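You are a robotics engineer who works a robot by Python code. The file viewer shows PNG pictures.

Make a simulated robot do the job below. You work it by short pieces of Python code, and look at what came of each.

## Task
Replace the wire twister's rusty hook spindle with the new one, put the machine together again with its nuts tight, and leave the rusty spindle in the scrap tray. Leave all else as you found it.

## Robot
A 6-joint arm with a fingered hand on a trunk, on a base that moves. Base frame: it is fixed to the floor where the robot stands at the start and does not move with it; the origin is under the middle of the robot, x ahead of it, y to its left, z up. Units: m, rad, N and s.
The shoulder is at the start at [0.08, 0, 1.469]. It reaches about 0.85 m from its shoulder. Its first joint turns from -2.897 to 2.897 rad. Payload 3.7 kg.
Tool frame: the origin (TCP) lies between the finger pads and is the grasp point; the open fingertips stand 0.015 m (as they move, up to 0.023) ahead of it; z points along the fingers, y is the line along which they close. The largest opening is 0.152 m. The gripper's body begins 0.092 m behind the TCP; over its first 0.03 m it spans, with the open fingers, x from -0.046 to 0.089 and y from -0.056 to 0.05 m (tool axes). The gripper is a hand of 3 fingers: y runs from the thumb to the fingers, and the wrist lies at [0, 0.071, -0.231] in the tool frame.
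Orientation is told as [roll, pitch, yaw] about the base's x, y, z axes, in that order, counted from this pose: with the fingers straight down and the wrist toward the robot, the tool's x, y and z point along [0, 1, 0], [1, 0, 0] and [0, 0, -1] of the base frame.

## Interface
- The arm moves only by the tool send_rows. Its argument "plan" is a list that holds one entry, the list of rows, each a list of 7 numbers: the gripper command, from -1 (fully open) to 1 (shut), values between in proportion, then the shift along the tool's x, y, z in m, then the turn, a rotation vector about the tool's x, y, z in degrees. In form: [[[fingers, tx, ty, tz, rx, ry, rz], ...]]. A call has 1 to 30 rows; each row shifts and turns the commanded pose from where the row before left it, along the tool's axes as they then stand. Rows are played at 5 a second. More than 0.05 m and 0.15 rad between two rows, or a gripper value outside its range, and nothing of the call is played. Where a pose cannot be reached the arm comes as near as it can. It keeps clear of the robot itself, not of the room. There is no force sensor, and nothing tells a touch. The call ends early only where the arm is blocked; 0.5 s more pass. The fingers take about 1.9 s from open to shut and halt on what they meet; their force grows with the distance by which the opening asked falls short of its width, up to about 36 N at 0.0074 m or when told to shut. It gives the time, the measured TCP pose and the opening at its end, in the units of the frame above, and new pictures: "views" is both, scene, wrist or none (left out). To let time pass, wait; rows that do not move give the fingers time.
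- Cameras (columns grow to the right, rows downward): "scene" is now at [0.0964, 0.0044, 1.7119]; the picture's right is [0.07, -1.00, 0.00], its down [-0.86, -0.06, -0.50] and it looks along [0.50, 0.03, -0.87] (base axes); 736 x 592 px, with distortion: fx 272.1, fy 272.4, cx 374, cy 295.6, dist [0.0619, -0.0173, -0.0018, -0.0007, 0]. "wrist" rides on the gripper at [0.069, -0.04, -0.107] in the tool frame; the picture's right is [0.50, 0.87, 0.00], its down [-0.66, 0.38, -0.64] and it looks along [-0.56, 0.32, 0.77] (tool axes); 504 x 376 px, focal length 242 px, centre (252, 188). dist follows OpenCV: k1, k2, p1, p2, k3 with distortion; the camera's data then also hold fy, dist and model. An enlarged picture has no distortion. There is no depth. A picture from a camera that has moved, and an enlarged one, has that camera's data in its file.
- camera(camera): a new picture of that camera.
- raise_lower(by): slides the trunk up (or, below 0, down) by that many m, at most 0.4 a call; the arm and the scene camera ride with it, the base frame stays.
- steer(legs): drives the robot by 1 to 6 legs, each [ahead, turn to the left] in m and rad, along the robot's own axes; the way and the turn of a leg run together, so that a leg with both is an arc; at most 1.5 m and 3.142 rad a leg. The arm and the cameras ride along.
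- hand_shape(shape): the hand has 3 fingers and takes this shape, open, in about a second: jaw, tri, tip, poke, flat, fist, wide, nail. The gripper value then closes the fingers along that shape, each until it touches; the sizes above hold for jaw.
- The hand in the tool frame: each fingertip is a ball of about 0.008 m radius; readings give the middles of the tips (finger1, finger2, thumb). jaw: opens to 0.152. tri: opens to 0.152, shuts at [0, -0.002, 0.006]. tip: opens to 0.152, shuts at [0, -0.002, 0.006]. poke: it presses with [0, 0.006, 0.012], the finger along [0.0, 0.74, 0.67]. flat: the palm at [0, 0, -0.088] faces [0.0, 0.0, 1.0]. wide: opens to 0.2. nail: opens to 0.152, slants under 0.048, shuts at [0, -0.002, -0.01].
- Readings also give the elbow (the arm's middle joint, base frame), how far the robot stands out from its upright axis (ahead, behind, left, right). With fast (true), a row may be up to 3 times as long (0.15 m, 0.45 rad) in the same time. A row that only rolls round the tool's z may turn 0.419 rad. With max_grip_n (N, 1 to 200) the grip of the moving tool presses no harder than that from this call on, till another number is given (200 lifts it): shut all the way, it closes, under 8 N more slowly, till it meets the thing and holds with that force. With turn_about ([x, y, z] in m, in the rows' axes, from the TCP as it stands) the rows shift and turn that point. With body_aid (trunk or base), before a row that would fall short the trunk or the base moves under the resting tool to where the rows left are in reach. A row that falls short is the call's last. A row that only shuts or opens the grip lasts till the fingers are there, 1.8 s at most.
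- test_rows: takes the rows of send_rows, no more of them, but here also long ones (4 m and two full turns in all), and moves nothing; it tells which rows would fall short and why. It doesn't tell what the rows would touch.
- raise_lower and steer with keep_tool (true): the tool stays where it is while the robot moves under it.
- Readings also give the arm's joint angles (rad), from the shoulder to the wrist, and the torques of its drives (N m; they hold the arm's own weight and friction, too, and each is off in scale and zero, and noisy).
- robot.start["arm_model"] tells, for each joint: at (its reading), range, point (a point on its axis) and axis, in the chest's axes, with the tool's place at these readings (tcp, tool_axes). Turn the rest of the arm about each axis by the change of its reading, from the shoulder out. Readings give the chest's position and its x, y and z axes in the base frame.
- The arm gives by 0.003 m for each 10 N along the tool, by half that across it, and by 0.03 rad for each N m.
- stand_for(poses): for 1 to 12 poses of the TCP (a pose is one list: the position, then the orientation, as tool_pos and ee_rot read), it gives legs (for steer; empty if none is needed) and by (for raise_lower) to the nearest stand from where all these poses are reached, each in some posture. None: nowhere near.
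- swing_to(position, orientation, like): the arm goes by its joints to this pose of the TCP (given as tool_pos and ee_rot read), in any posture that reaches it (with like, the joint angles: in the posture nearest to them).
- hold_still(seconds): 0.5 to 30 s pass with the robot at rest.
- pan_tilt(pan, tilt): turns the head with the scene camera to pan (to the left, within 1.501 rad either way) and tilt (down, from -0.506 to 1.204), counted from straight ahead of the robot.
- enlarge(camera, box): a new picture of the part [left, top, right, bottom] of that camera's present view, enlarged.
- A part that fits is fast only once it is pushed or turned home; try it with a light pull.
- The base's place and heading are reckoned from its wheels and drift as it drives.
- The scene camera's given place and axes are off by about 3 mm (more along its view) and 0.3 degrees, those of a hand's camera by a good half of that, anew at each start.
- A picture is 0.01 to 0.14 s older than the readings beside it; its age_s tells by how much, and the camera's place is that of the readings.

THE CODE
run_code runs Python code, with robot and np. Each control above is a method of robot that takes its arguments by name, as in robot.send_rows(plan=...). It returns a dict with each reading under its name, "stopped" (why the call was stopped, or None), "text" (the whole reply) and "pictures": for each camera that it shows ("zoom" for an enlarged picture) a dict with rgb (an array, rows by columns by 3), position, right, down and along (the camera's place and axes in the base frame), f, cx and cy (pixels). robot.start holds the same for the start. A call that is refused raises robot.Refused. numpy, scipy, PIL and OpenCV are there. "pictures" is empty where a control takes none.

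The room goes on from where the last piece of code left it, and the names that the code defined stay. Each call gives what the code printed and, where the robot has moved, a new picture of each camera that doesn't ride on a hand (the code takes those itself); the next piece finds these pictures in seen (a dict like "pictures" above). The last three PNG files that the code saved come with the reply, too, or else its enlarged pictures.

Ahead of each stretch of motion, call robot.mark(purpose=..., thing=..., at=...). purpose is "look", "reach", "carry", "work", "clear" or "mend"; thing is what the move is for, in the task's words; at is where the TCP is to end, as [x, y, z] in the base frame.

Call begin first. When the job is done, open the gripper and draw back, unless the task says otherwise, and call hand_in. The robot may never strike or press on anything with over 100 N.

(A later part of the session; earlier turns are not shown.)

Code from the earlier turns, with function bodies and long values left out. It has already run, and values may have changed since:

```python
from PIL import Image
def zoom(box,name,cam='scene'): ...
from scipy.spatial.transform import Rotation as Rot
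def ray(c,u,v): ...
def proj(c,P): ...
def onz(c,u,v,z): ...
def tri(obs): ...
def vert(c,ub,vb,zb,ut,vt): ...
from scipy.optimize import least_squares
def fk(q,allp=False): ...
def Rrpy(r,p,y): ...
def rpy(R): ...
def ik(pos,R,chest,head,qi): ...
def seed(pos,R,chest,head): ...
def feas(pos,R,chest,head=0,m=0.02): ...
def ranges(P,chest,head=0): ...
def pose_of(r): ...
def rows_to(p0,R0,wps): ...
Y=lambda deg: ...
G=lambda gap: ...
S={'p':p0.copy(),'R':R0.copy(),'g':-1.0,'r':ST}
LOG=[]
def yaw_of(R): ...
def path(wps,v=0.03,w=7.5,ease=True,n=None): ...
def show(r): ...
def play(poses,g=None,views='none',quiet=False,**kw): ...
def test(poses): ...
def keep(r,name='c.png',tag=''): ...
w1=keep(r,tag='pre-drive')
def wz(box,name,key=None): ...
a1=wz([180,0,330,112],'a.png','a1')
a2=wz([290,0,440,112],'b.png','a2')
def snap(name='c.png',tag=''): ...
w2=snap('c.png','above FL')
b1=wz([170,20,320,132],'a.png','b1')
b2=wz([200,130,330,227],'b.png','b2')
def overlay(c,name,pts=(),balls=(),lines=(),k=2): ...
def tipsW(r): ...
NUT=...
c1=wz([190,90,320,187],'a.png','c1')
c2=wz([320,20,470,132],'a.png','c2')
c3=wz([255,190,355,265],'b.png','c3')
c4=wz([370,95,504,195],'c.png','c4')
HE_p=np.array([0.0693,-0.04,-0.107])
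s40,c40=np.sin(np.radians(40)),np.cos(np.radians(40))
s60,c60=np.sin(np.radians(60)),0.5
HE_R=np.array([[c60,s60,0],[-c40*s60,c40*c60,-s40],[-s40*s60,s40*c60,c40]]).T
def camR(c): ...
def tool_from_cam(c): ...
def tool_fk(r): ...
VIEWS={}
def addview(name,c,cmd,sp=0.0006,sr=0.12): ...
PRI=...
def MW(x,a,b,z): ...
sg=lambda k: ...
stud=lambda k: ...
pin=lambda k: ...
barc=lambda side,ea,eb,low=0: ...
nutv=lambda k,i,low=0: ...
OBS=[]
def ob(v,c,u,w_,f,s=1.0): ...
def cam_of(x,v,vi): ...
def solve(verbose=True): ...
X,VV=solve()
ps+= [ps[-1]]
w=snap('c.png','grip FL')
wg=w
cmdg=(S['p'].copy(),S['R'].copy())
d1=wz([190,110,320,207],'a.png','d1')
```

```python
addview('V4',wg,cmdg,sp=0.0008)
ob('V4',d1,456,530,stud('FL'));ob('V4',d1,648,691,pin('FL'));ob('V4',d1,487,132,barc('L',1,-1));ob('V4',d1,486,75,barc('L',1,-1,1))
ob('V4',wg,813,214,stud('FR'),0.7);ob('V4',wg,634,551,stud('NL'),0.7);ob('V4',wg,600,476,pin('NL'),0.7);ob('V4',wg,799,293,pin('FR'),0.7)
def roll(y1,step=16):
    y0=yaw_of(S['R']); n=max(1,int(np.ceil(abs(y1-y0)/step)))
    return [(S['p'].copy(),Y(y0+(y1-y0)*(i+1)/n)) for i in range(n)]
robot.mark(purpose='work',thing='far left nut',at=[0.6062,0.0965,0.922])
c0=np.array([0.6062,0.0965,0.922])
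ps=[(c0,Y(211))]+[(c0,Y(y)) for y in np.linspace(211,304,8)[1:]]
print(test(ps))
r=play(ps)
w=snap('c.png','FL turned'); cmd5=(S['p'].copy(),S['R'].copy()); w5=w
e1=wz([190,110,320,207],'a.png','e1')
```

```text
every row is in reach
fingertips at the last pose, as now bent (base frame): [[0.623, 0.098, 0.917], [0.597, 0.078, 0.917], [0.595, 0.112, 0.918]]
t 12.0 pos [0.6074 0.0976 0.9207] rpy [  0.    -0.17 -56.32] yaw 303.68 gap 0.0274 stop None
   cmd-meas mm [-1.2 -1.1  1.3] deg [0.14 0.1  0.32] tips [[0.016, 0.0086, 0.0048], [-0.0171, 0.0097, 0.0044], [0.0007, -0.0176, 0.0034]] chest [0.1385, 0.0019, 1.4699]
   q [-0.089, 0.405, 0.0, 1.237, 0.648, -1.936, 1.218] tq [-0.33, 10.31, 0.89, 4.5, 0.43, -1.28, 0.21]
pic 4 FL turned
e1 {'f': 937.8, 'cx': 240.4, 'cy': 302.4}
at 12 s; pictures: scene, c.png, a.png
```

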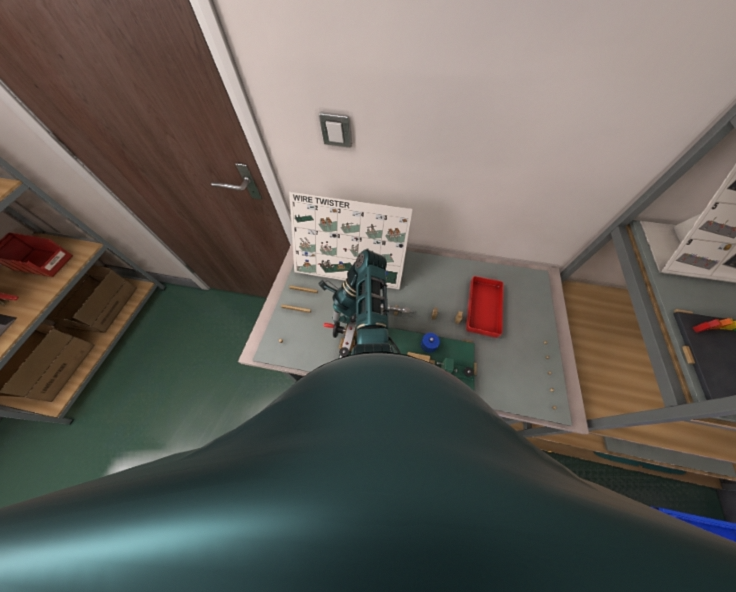

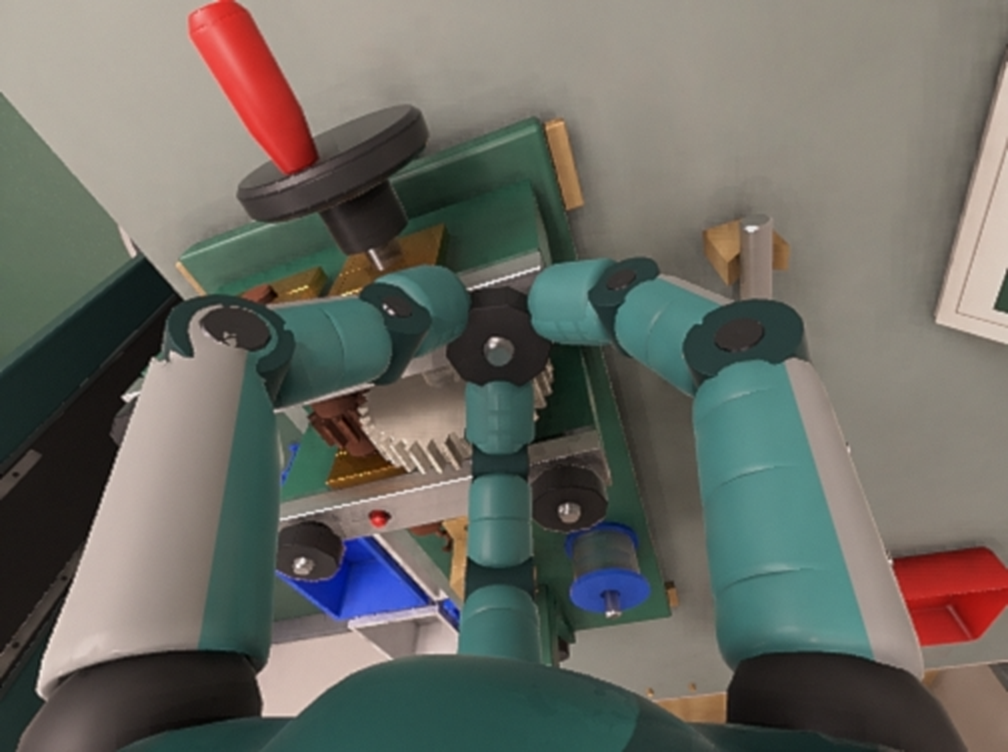

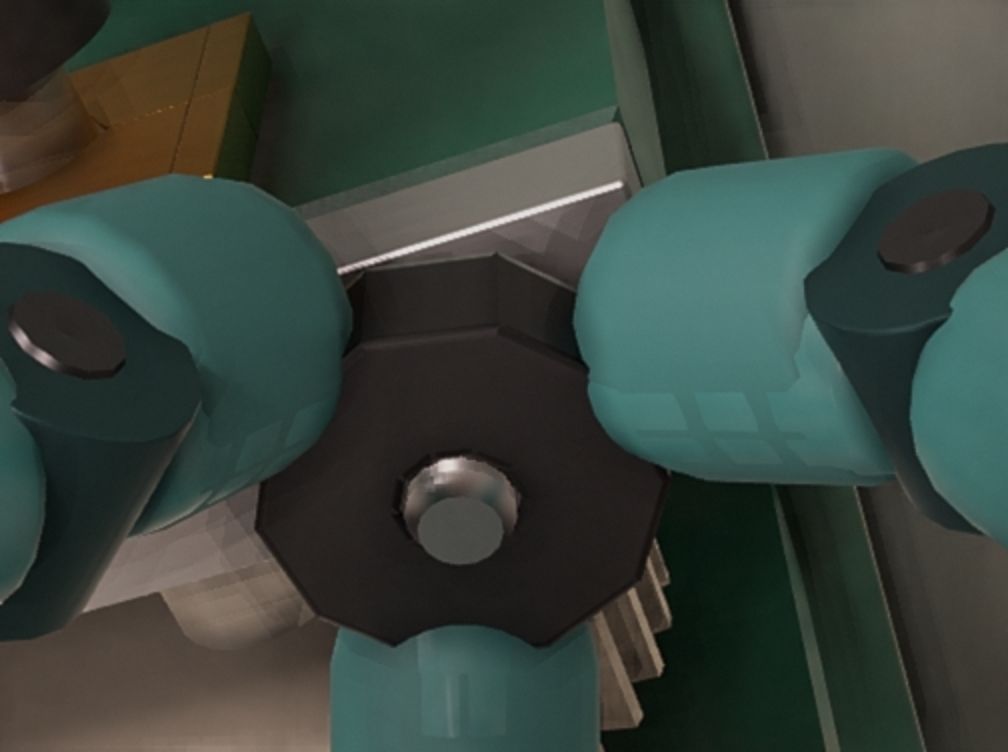

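```python
e2=wz([130,220,330,330],'a.png','e2')
e3=wz([330,80,430,180],'b.png','e3')
addview('V5',w5,cmd5,sp=0.0008)
ob('V5',e1,460,530,stud('FL'));ob('V5',e1,622,184,barc('L',1,1));ob('V5',e1,617,122,barc('L',1,1,1))
ob('V5',w5,569,514,stud('FR'),0.7);ob('V5',w5,303,567,stud('NR'),0.7);ob('V5',w5,378,520,pin('FR'),0.7)
X,VV=solve()
for k in NUT: print(k,stud(k)(X))
```

```text
e2 {'f': 609.7, 'cx': 307.4, 'cy': -31.2}
e3 {'f': 909.7, 'cx': -229.3, 'cy': 406.1}
cx=0.5444(0.8) cy=0.0639(0.7) th=-0.1281(3.5) su=0.0402(0.3) sv=0.0582(0.4) zs=0.9232(1.6) zb=0.9038(1.7) zn=0.9200(1.6) zp=0.9079(1.7) hl=0.0749(0.6) hw=0.0119(0.1) tb=0.0101(0.2) rn=0.0149(0.1) hn=0.0100(0.3) pv=0.0249(0.3) hx=0.0006(0.7) hy=0.0009(0.7) hz=0.0001(1.2) ha=0.0009(2.0) hb=0.0038(2.7) hc=0.0019(2.7) La=0.0001(0.2) Lb=0.0000(0.1) Ra=-0.0000(0.2) Rb=-0.0001(0.2) paFL=-0.0000(0.3) pbFL=-0.0000(0.2) anFL=0.0083(3.9) paFR=-0.0002(0.3) pbFR=-0.0000(0.2) anFR=-0.0000(1000.0) paNL=-0.0001(0.3) pbNL=-0.0000(0.1) anNL=-0.0000(1000.0) paNR=-0.0001(0.3) pbNR=0.0006(0.2) anNR=-0.0000(1000.0)
rms 6.94311415328355 worst [(np.int64(64), [77.3, -14.3]), (np.int64(52), [-1.6, -2.5]), (np.int64(56), [2.2, 1.9]), (np.int64(29), [0.5, 2.1]), (np.int64(16), [1.4, 2.0])]
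V1 [ 0.3  0.6 -0.4] [-0.01  0.02 -0.08]
V2 [-0.1  0.2  0.5] [-0.01 -0.04  0.06]
V3 [-0.5 -0.2 -0.3] [-0.03 -0.08  0.01]
V4 [ 0.6 -0.2  0.1] [-0.08  0.1  -0.09]
V5 [0.5 0.  0.2] [-0.03  0.04  0.04]
FL [0.6072 0.0963 0.9232]
FR [0.597  0.0166 0.9232]
NL [0.4918 0.1112 0.9232]
NR [0.4815 0.0315 0.9232]
at 12 s; pictures: a.png, b.png
```

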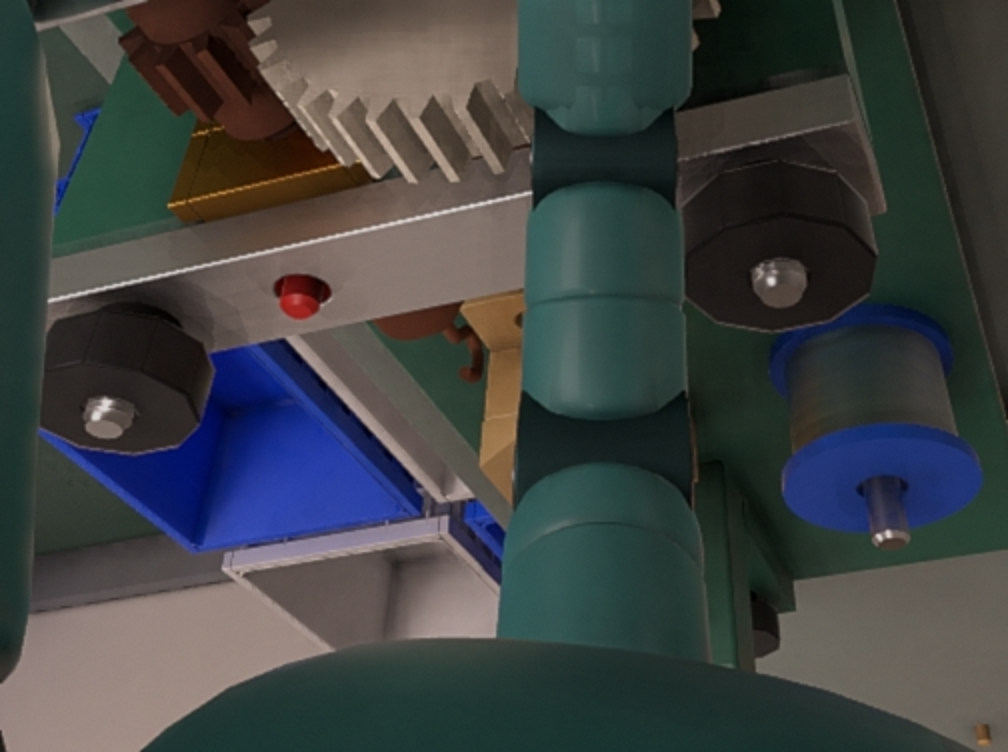

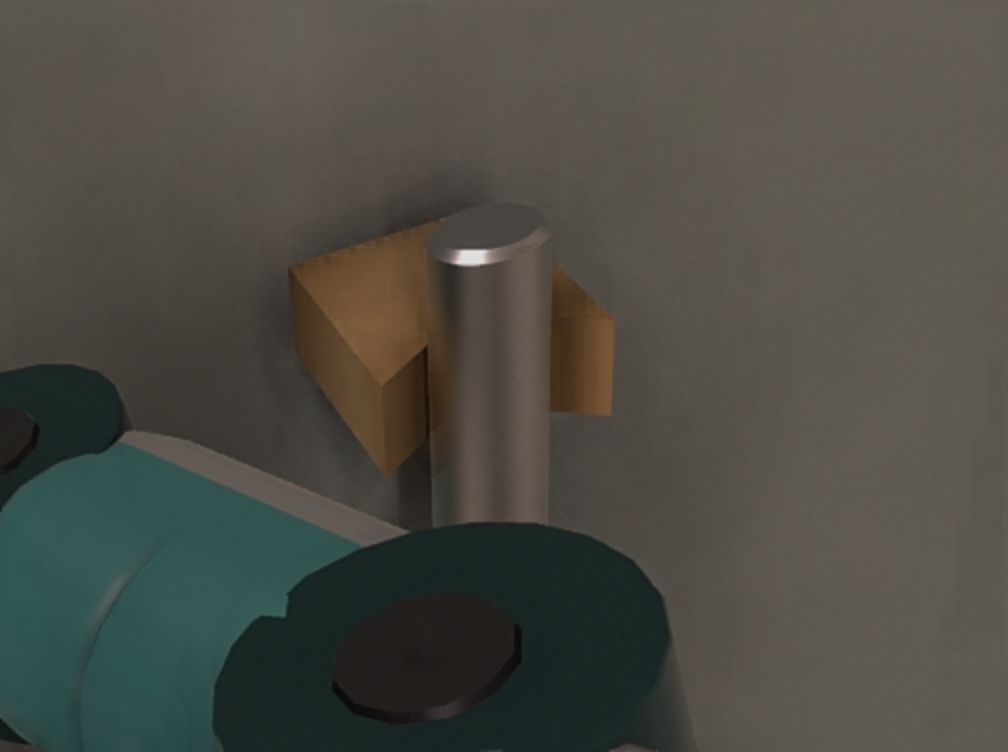

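```python
OBS[64]=OBS[64][:4]+(pin('NR'),0.7)
X,VV=solve(False)
for k in NUT: NUT[k]=stud(k)(X)[:2]
print(NUT,X['zb'],X['zn'],X['zs'])
c0=np.array([0.6068,0.0964,0.9245])
r=play([(c0,Y(304))])
e4=wz([190,110,320,207],'a.png','e4')
```

```text
{'FL': array([0.6073, 0.0962]), 'FR': array([0.597 , 0.0165]), 'NL': array([0.4916, 0.1111]), 'NR': array([0.4814, 0.0314])} 0.9038801456771057 0.9200378811373913 0.923266695268043
t 12.3 pos [0.6074 0.0975 0.921 ] rpy [ -0.11  -0.11 -56.26] yaw 303.74 gap 0.0273 stop None
   cmd-meas mm [-0.6 -1.1  3.5] deg [ 0.16 -0.03  0.26] tips [[0.016, 0.0086, 0.0048], [-0.0171, 0.0097, 0.0044], [0.0007, -0.0176, 0.0034]] chest [0.1383, 0.0015, 1.4698]
   q [-0.091, 0.408, 0.0, 1.232, 0.648, -1.937, 1.22] tq [0.08, 11.7, 0.81, 6.15, 0.7, -1.46, 0.27]
e4 {'f': 937.8, 'cx': 240.4, 'cy': 302.4}
at 12 s; pictures: scene, a.png
```

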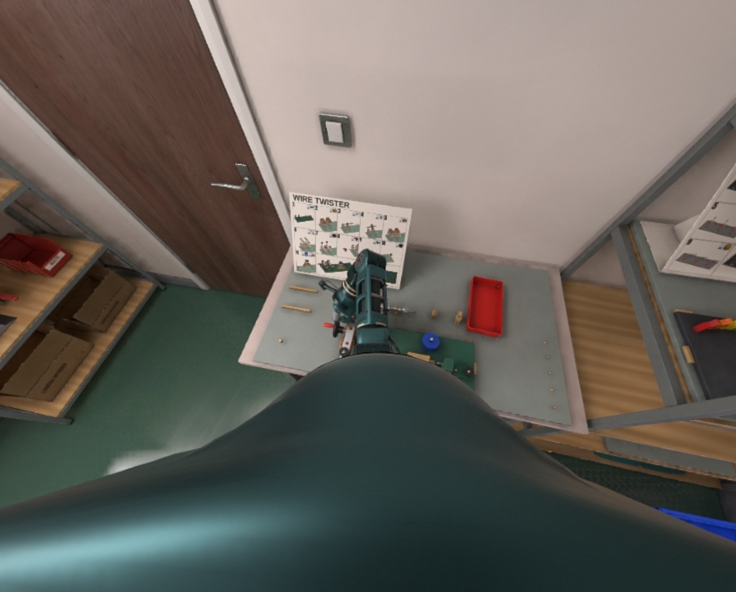

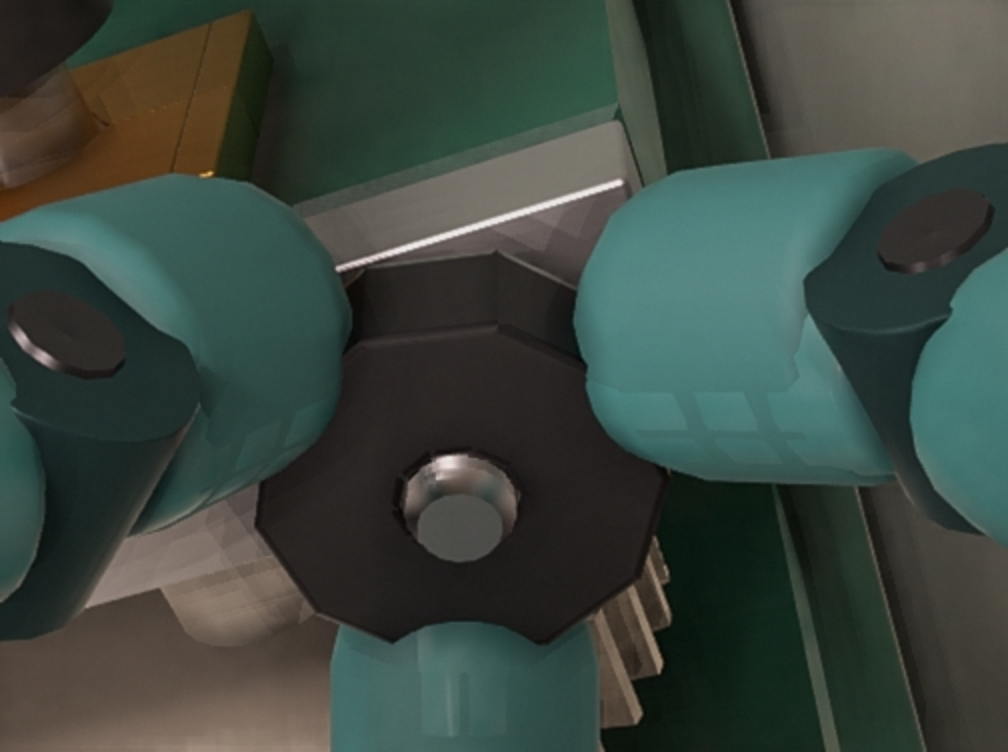

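```python
GO=G(0.038); GC=G(0.018)
def P3(xy,z): return np.array([xy[0],xy[1],z])
def turnrows(p_from,p_to,y0,y1,step,first=7.0,shift_first=True):
    """pure rolls, with the small shift in a short first or last row"""
    s=np.sign(y1-y0); same=np.linalg.norm(p_to-p_from)<1e-6
    if same:
        n=int(np.ceil(abs(y1-y0)/step)); return [(p_to,Y(y)) for y in np.linspace(y0,y1,n+1)[1:]]
    n=int(np.ceil((abs(y1-y0)-first)/step))
    if shift_first: return [(p_to,Y(y)) for y in np.linspace(y0+s*first,y1,n+1)]
    return [(p_from,Y(y)) for y in np.linspace(y0,y1-s*first,n+1)[1:]]+[(p_to,Y(y1))]
def stroke(xy,zg,ya,yb,zend,back_step=20,step=16):
    """open, roll back to ya at height zg, close, turn to yb"""
    p=S['p'].copy();y=yaw_of(S['R']); ps=[(p,S['R'])];gs=[GO]
    b=turnrows(p,P3(xy,zg),y,ya,back_step); ps+=b;gs+=[GO]*len(b)
    ps+=[b[-1]];gs+=[GC]
    f=turnrows(P3(xy,zg),P3(xy,zend),ya,yb,step,shift_first=False); ps+=f;gs+=[GC]*len(f)
    return ps,gs
FLxy=np.array([0.6068,0.0962])
ps,gs=stroke(FLxy,0.923,203,305,0.9245)
print(len(ps),test(ps))
r=play(ps,g=gs)
e5=wz([190,110,320,207],'a.png','e5')
```

```text
15 every row is in reach
fingertips at the last pose, as now bent (base frame): [[0.624, 0.098, 0.919], [0.597, 0.078, 0.919], [0.595, 0.111, 0.92]]
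t 17.6 pos [0.6068 0.0955 0.9222] rpy [  0.11   0.34 -55.06] yaw 304.94 gap 0.027 stop None
   cmd-meas mm [0.  0.7 2.3] deg [-0.35 -0.1   0.06] tips [[0.016, 0.0086, 0.0048], [-0.0161, 0.0093, 0.0052], [0.0001, -0.02, 0.0051]] chest [0.1364, -0.0019, 1.4693]
   q [-0.086, 0.412, 0.0, 1.229, 0.648, -1.955, 1.197] tq [-2.09, 10.87, 0.84, 4.48, 1.34, -0.97, -0.02]
e5 {'f': 937.8, 'cx': 240.4, 'cy': 302.4}
at 18 s; pictures: scene, a.png
```

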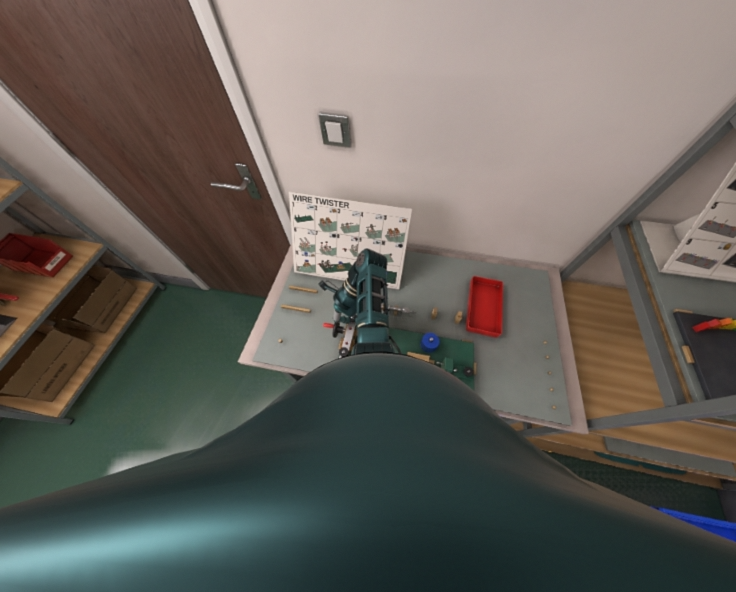

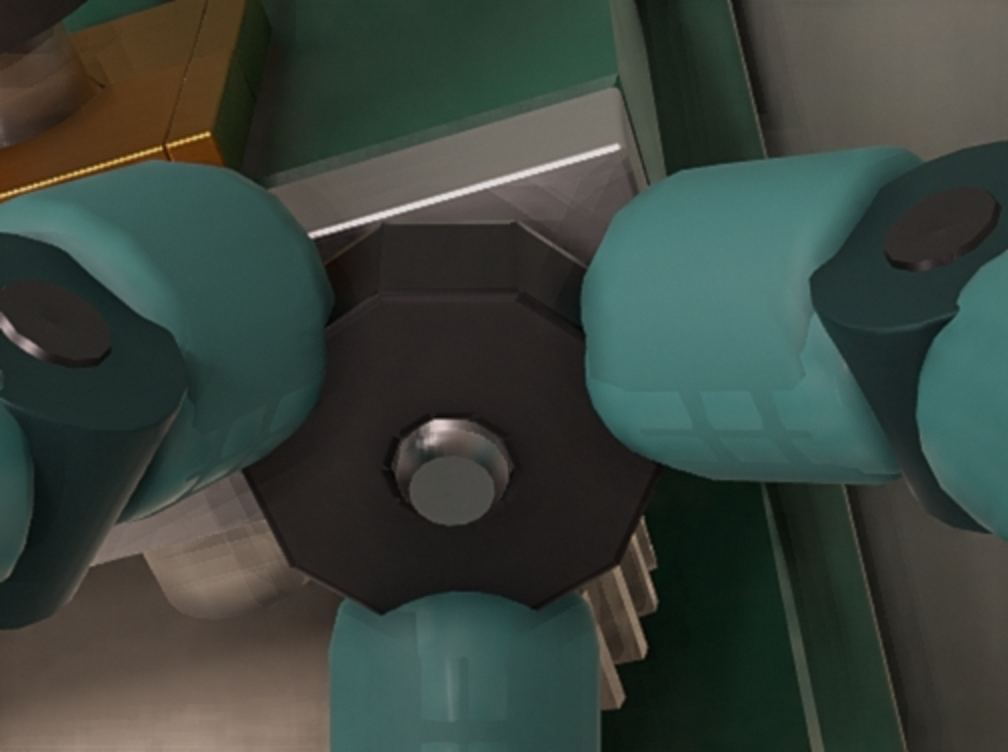

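```python
FLxy=np.array([0.6070,0.0968])
ps,gs=stroke(FLxy,0.923,203,305,0.925)
r=play(ps,g=gs)
e6=wz([190,110,320,207],'a.png','e6')
```

```text
t 22.7 pos [0.6067 0.097  0.9227] rpy [  0.     0.11 -55.  ] yaw 305.0 gap 0.0239 stop None
   cmd-meas mm [ 0.3 -0.2  2.3] deg [-0.09 -0.07  0.  ] tips [[0.0168, 0.0104, 0.0056], [-0.0156, 0.0097, 0.0052], [-0.0002, -0.0176, 0.0049]] chest [0.1359, 0.0005, 1.4687]
   q [-0.089, 0.408, 0.0, 1.236, 0.646, -1.957, 1.203] tq [0.22, 13.9, 0.76, 6.4, 0.32, -0.62, -0.01]
e6 {'f': 937.8, 'cx': 240.4, 'cy': 302.4}
at 23 s; pictures: scene, a.png
```

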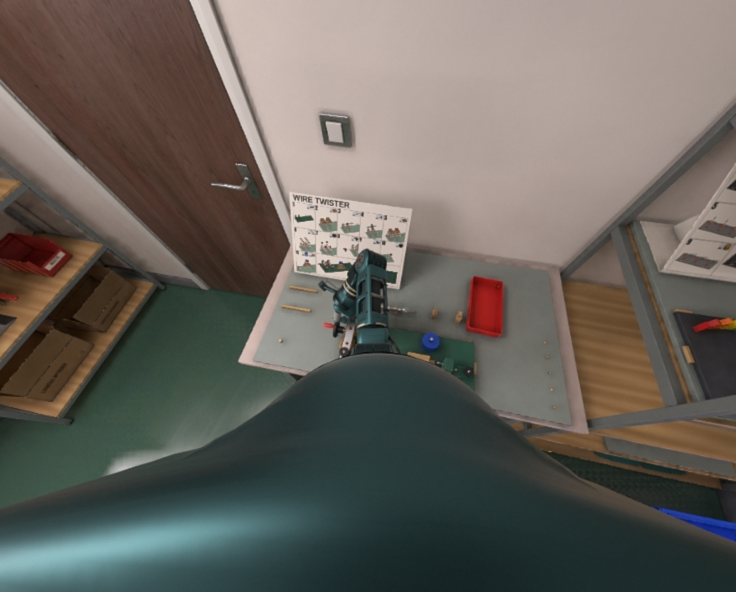

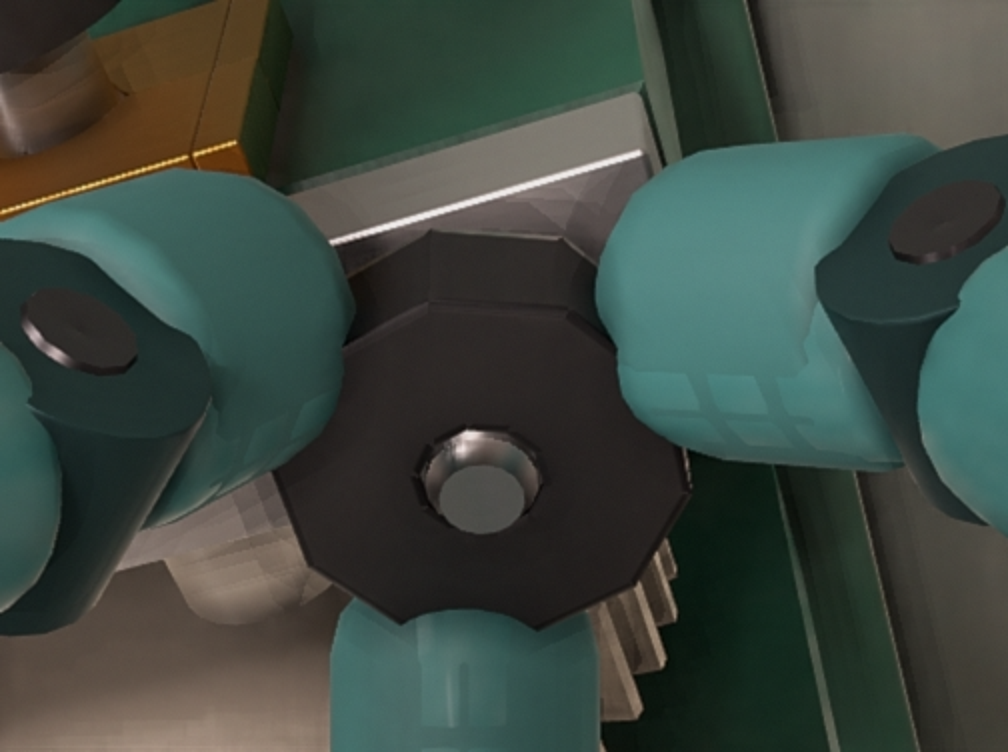

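```python
ps,gs=stroke(FLxy,0.9233,203,305,0.9255)
r=play(ps,g=gs)
e7=wz([190,110,320,207],'a.png','e7')
```

```text
t 27.9 pos [0.6068 0.097  0.9228] rpy [ -0.17   0.   -55.23] yaw 304.77 gap 0.0247 stop None
   cmd-meas mm [ 0.2 -0.2  2.7] deg [ 0.1  -0.14  0.23] tips [[0.0168, 0.0104, 0.0056], [-0.0158, 0.009, 0.0043], [0.0006, -0.0192, 0.0052]] chest [0.1361, 0.0005, 1.4691]
   q [-0.091, 0.408, 0.0, 1.236, 0.646, -1.953, 1.208] tq [-0.24, 14.01, 0.83, 6.84, 0.97, -0.07, -0.28]
e7 {'f': 937.8, 'cx': 240.4, 'cy': 302.4}
at 29 s; pictures: scene, a.png
```

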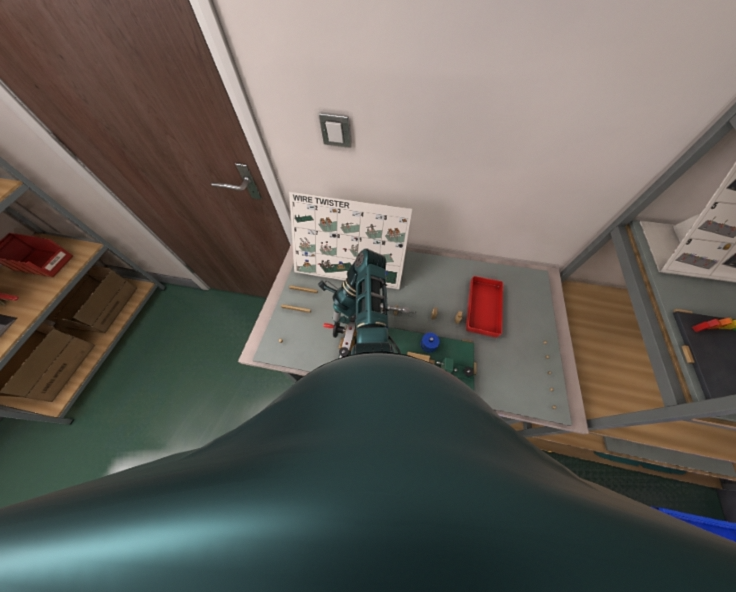

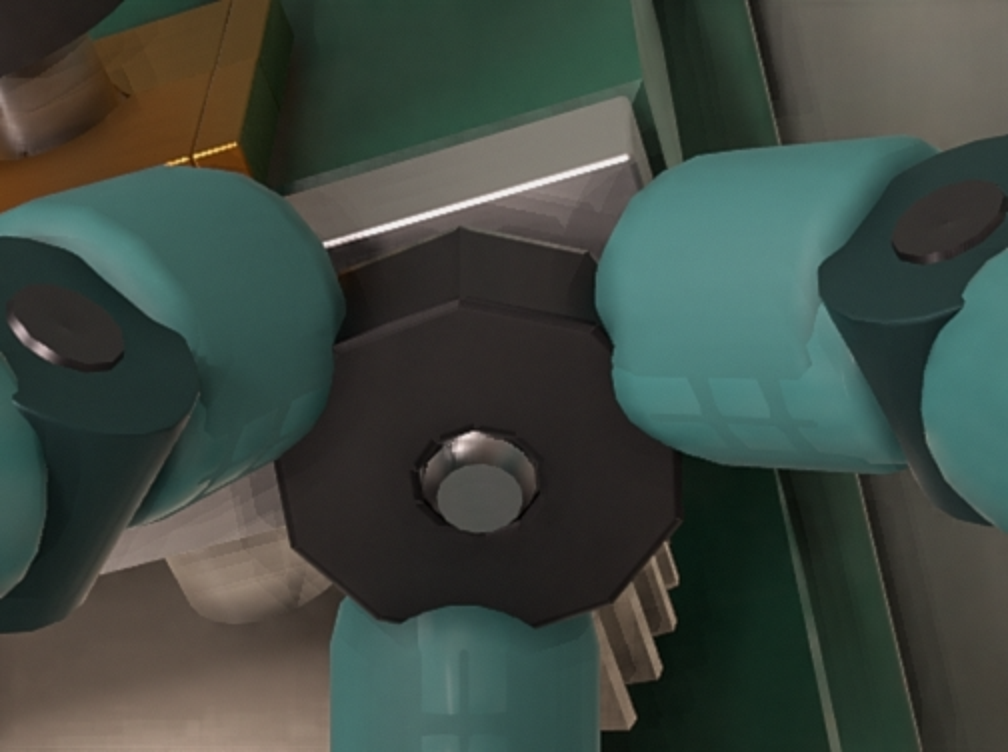

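```python
ps,gs=stroke(FLxy,0.924,203,305,0.9262)
r=play(ps,g=gs)
e8=wz([190,110,320,207],'a.png','e8')
```

```text
t 34.5 pos [0.6062 0.0989 0.9242] rpy [ -0.23   0.23 -55.18] yaw 304.82 gap 0.026 stop None
   cmd-meas mm [ 0.8 -2.1  2. ] deg [-0.06 -0.32  0.18] tips [[0.0159, 0.0089, 0.0052], [-0.0175, 0.0105, 0.0053], [0.0001, -0.0169, 0.005]] chest [0.1371, 0.0006, 1.4682]
   q [-0.089, 0.414, 0.0, 1.229, 0.651, -1.955, 1.208] tq [0.97, 13.04, 0.85, 5.73, 0.05, -0.87, 0.14]
e8 {'f': 937.8, 'cx': 240.4, 'cy': 302.4}
at 35 s; pictures: scene, a.png
```

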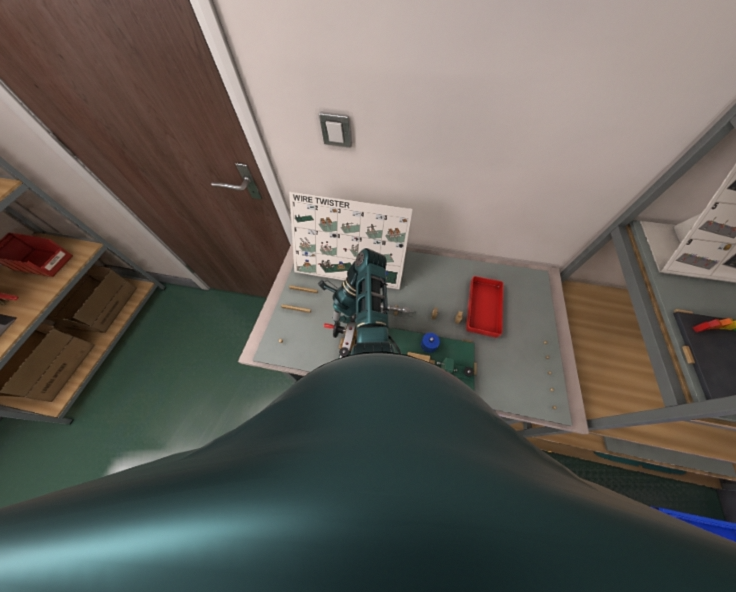

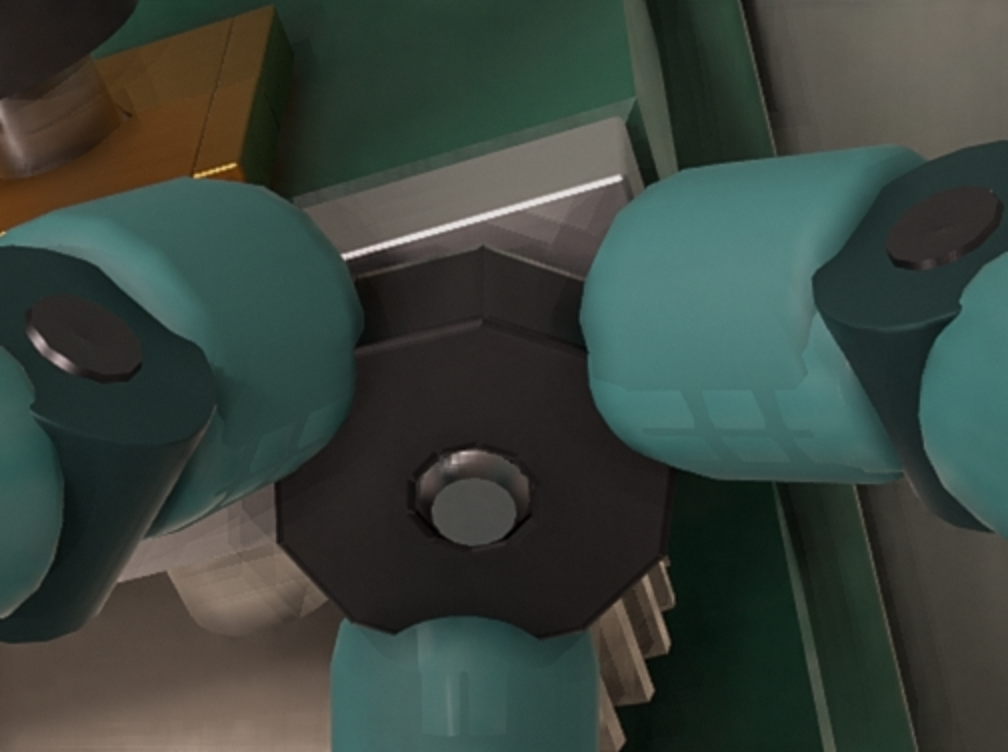

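```python
ps,gs=stroke(FLxy,0.9243,203,305,0.9266)
r=play(ps,g=gs)
e9=wz([190,110,320,207],'a.png','e9')
```

```text
t 39.8 pos [0.6059 0.0957 0.923 ] rpy [  0.06   0.11 -55.18] yaw 304.82 gap 0.0246 stop None
   cmd-meas mm [1.1 1.1 3.6] deg [-0.13 -0.02  0.18] tips [[0.0159, 0.0089, 0.0052], [-0.0167, 0.0087, 0.0047], [-0.0003, -0.02, 0.0046]] chest [0.1377, -0.0016, 1.469]
   q [-0.089, 0.41, 0.0, 1.236, 0.648, -1.957, 1.208] tq [-2.11, 13.02, 0.86, 5.82, 1.86, -1.08, -0.06]
e9 {'f': 937.8, 'cx': 240.4, 'cy': 302.4}
at 40 s; pictures: scene, a.png
```

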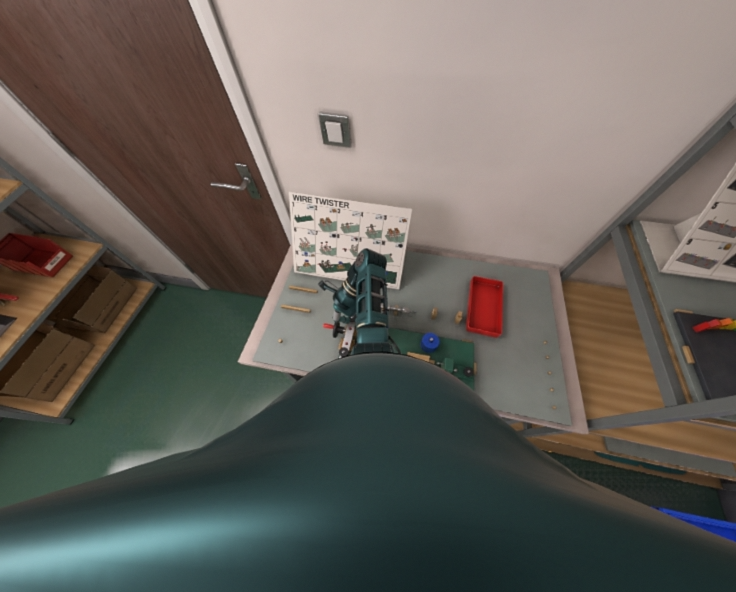

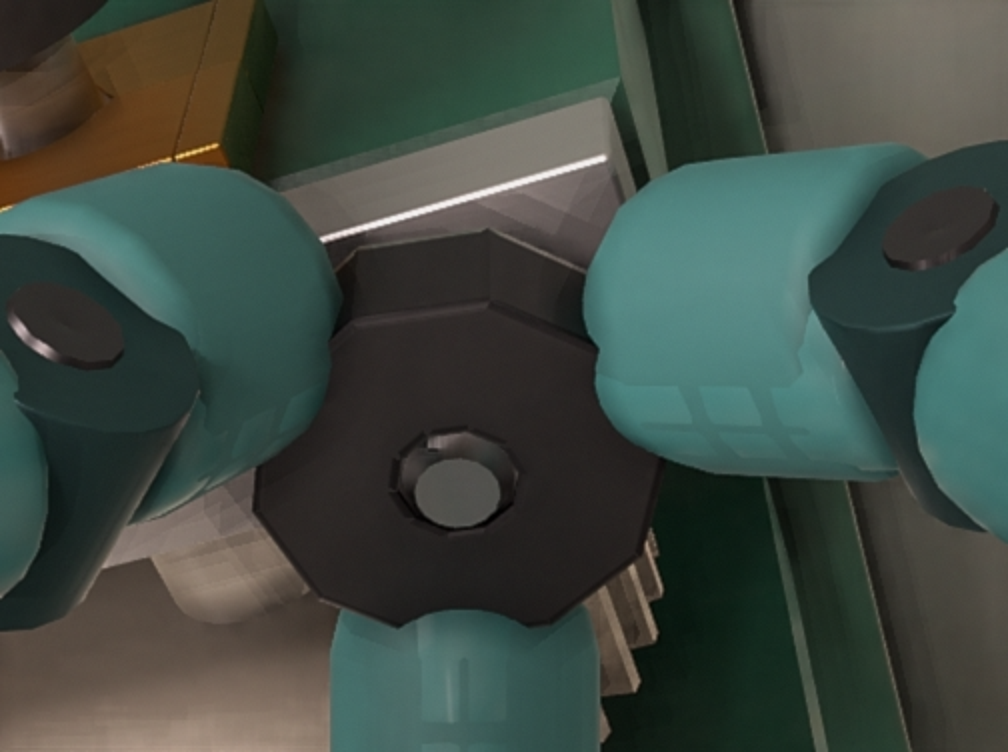

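```python
import datetime; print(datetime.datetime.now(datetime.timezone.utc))
ps,gs=stroke(FLxy,0.9246,203,305,0.927)
r=play(ps,g=gs)
e9=wz([190,110,320,207],'a.png','e10')
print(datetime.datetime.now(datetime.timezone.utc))
```

```text
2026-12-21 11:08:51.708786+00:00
t 45.1 pos [0.6044 0.0961 0.9241] rpy [ -0.06   0.11 -55.23] yaw 304.77 gap 0.0274 stop None
   cmd-meas mm [2.6 0.7 2.9] deg [-0.06 -0.11  0.23] tips [[0.0169, 0.0103, 0.005], [-0.0162, 0.009, 0.0038], [0.0002, -0.019, 0.004]] chest [0.1374, 0.0003, 1.4683]
   q [-0.087, 0.41, 0.0, 1.237, 0.649, -1.958, 1.21] tq [-0.62, 15.02, 0.79, 6.63, 1.02, -0.09, -0.18]
e10 {'f': 937.8, 'cx': 240.4, 'cy': 302.4}
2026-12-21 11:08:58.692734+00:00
at 45 s; pictures: scene, a.png
```

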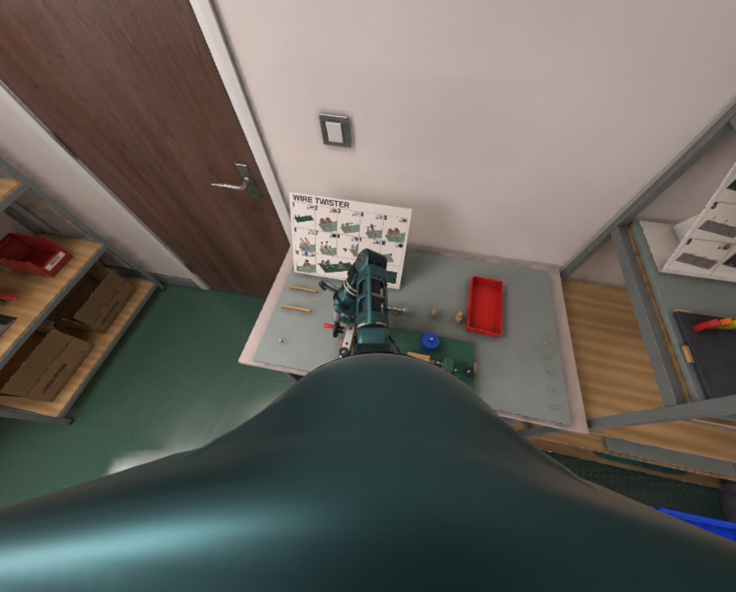

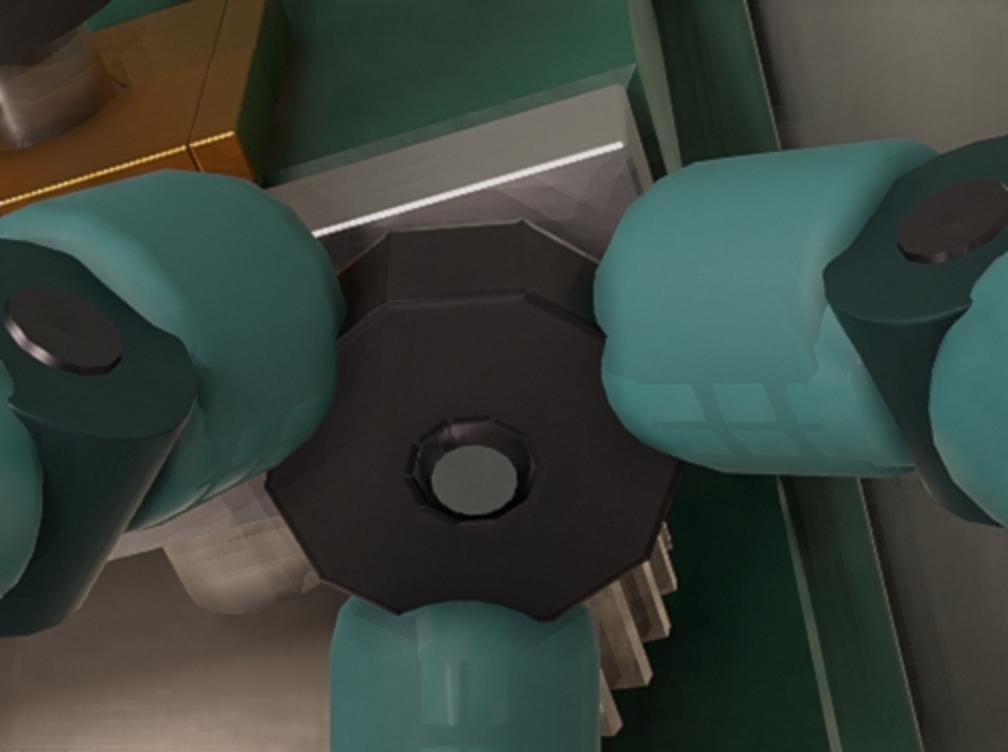

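```python
FLxy=np.array([0.6066,0.0967])
ps,gs=stroke(FLxy,0.9248,203,305,0.927)
r=play(ps,g=gs)
e9=wz([190,110,320,207],'a.png','e11')
```

```text
t 50.4 pos [0.6056 0.0973 0.9235] rpy [ -0.17   0.17 -55.35] yaw 304.65 gap 0.0251 stop None
   cmd-meas mm [ 1.  -0.6  3.5] deg [-0.04 -0.24  0.35] tips [[0.0175, 0.0094, 0.0057], [-0.0163, 0.0092, 0.0045], [0.0004, -0.0198, 0.0041]] chest [0.1375, -0.001, 1.4669]
   q [-0.089, 0.41, 0.0, 1.239, 0.651, -1.958, 1.213] tq [-0.3, 13.62, 0.77, 6.0, 0.66, -0.71, 0.09]
e11 {'f': 937.8, 'cx': 240.4, 'cy': 302.4}
at 50 s; pictures: scene, a.png
```

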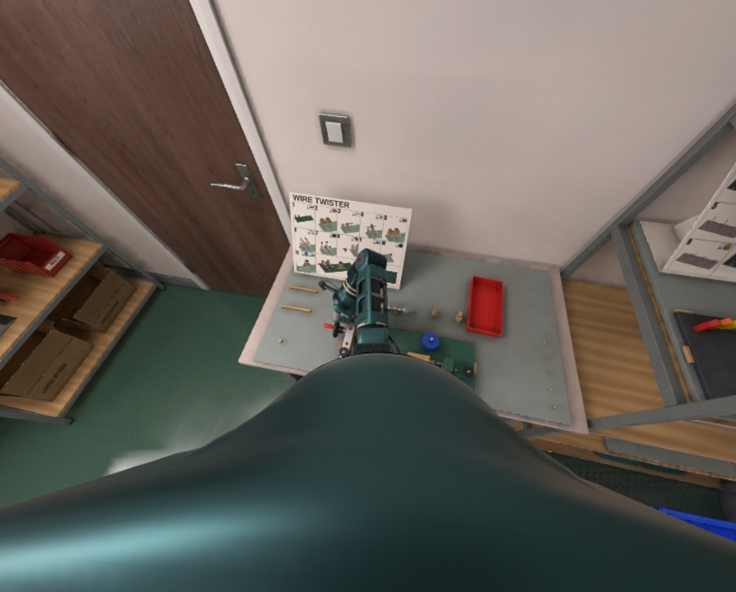

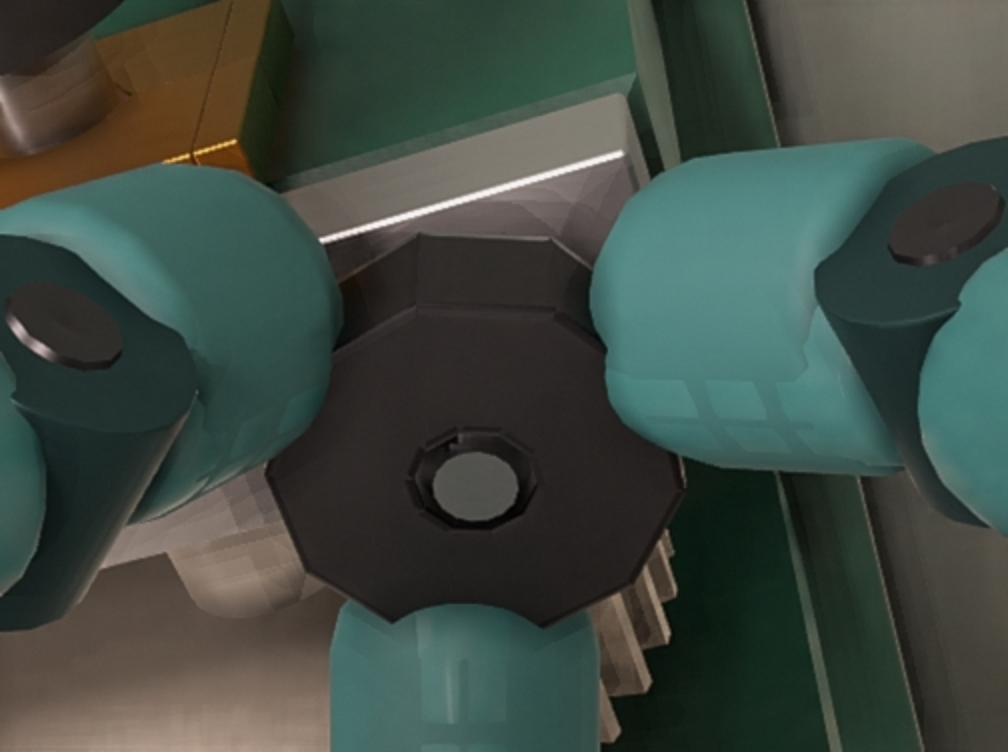

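```python
tot={'FL':810}
def strips(ims,name):
    Image.fromarray(np.concatenate(ims,1)).save(name)
ims=[]
for k in range(3):
    zg=0.9222+0.00125*tot['FL']/360
    ps,gs=stroke(FLxy,zg,203,305,zg+0.0024)
    r=play(ps,g=gs,quiet=True); tot['FL']+=102
    z=robot.enlarge(camera='wrist',box=[215,130,290,200])['pictures']['zoom']; ims.append(z['rgb'])
    dz=(S['p'][2]-r['tool_pos'][2])*1000
    print(tot,'dz',round(dz,1),r['tool_pos'],r['joint torques'],r['finger_gap'],r['chest position'])
    if dz<1.5 or r['stopped']: break
strips(ims,'a.png')
```

```text
{'FL': 912} dz 3.9 [0.6072, 0.097, 0.9235] [0.23, 11.85, 0.83, 5.9, 0.51, -1.32, 0.31] 0.0244 [0.1392, -0.0008, 1.4683]
{'FL': 1014} dz 3.9 [0.6056, 0.0953, 0.9239] [-1.99, 12.69, 0.76, 5.74, 1.62, -1.02, -0.1] 0.0268 [0.1366, -0.0009, 1.4683]
{'FL': 1116} dz 2.9 [0.6042, 0.0958, 0.9252] [-0.6, 14.3, 0.74, 6.57, 0.95, -0.65, -0.1] 0.026 [0.1372, -0.0006, 1.4699]
at 66 s; pictures: scene, a.png
```

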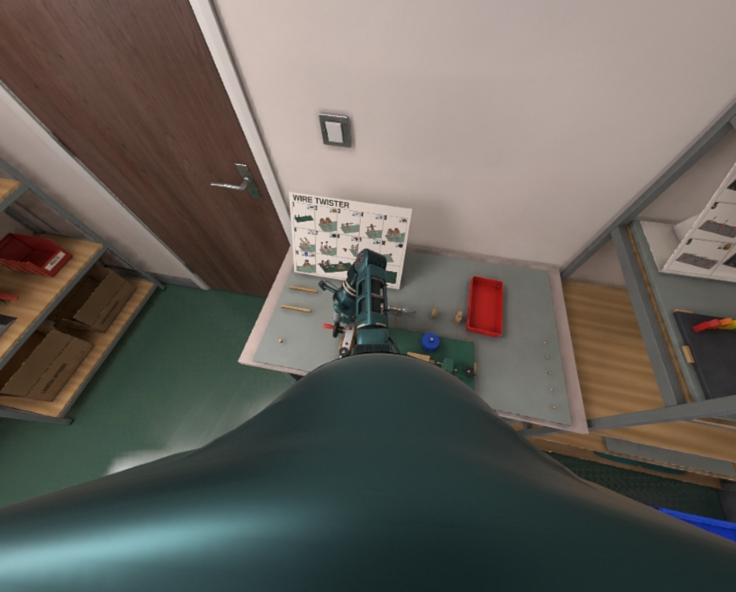

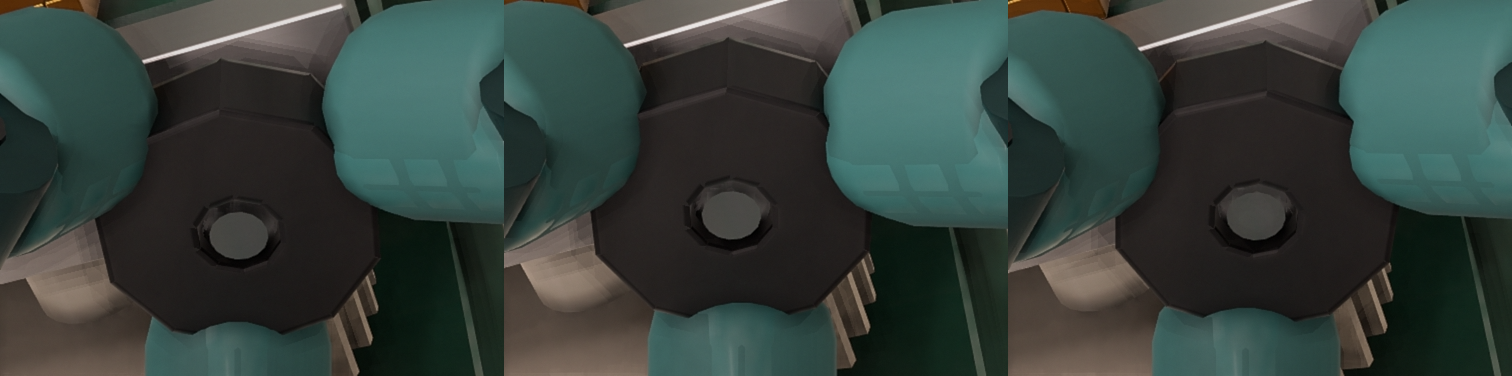

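```python
def stroke(xy,zg,ya,yb,zend,back_step=23,step=20):
    p=S['p'].copy();y=yaw_of(S['R']); ps=[(p,S['R'])];gs=[GO]
    b=turnrows(p,P3(xy,zg),y,ya,back_step,first=5,shift_first=False); ps+=b;gs+=[GO]*len(b)
    ps+=[b[-1]];gs+=[GC]
    f=turnrows(P3(xy,zg),P3(xy,zend),ya,yb,step,first=8,shift_first=True); ps+=f;gs+=[GC]*len(f)
    return ps,gs
ims=[]
for k in range(3):
    zg=0.9222+0.00115*tot['FL']/360
    ps,gs=stroke(FLxy,zg,203,305,zg+0.0024)
    r=play(ps,g=gs,quiet=True); tot['FL']+=102
    z=robot.enlarge(camera='wrist',box=[215,130,290,200])['pictures']['zoom']; ims.append(z['rgb'])
    dz=(S['p'][2]-r['tool_pos'][2])*1000
    print(r['time'],tot,'dz',round(dz,1),r['tool_pos'],r['joint torques'],r['finger_gap'],r['chest position'])
    if dz<1.5 or r['stopped']: break
strips(ims,'a.png')
```

```text
71.2 {'FL': 1218} dz 3.3 [0.6059, 0.0955, 0.9249] [-0.92, 14.85, 0.75, 6.56, 1.13, -0.35, -0.09] 0.027 [0.1376, -0.0003, 1.47]
76.3 {'FL': 1320} dz 3.4 [0.606, 0.0963, 0.9251] [-1.11, 11.82, 0.82, 5.37, 1.05, -1.49, 0.16] 0.0262 [0.1382, 0.0005, 1.4682]
81.4 {'FL': 1422} dz 2.5 [0.6062, 0.0944, 0.9263] [-1.87, 13.6, 0.77, 6.18, 1.92, -0.96, -0.11] 0.0253 [0.1388, -0.0006, 1.4674]
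at 81 s; pictures: scene, a.png
```

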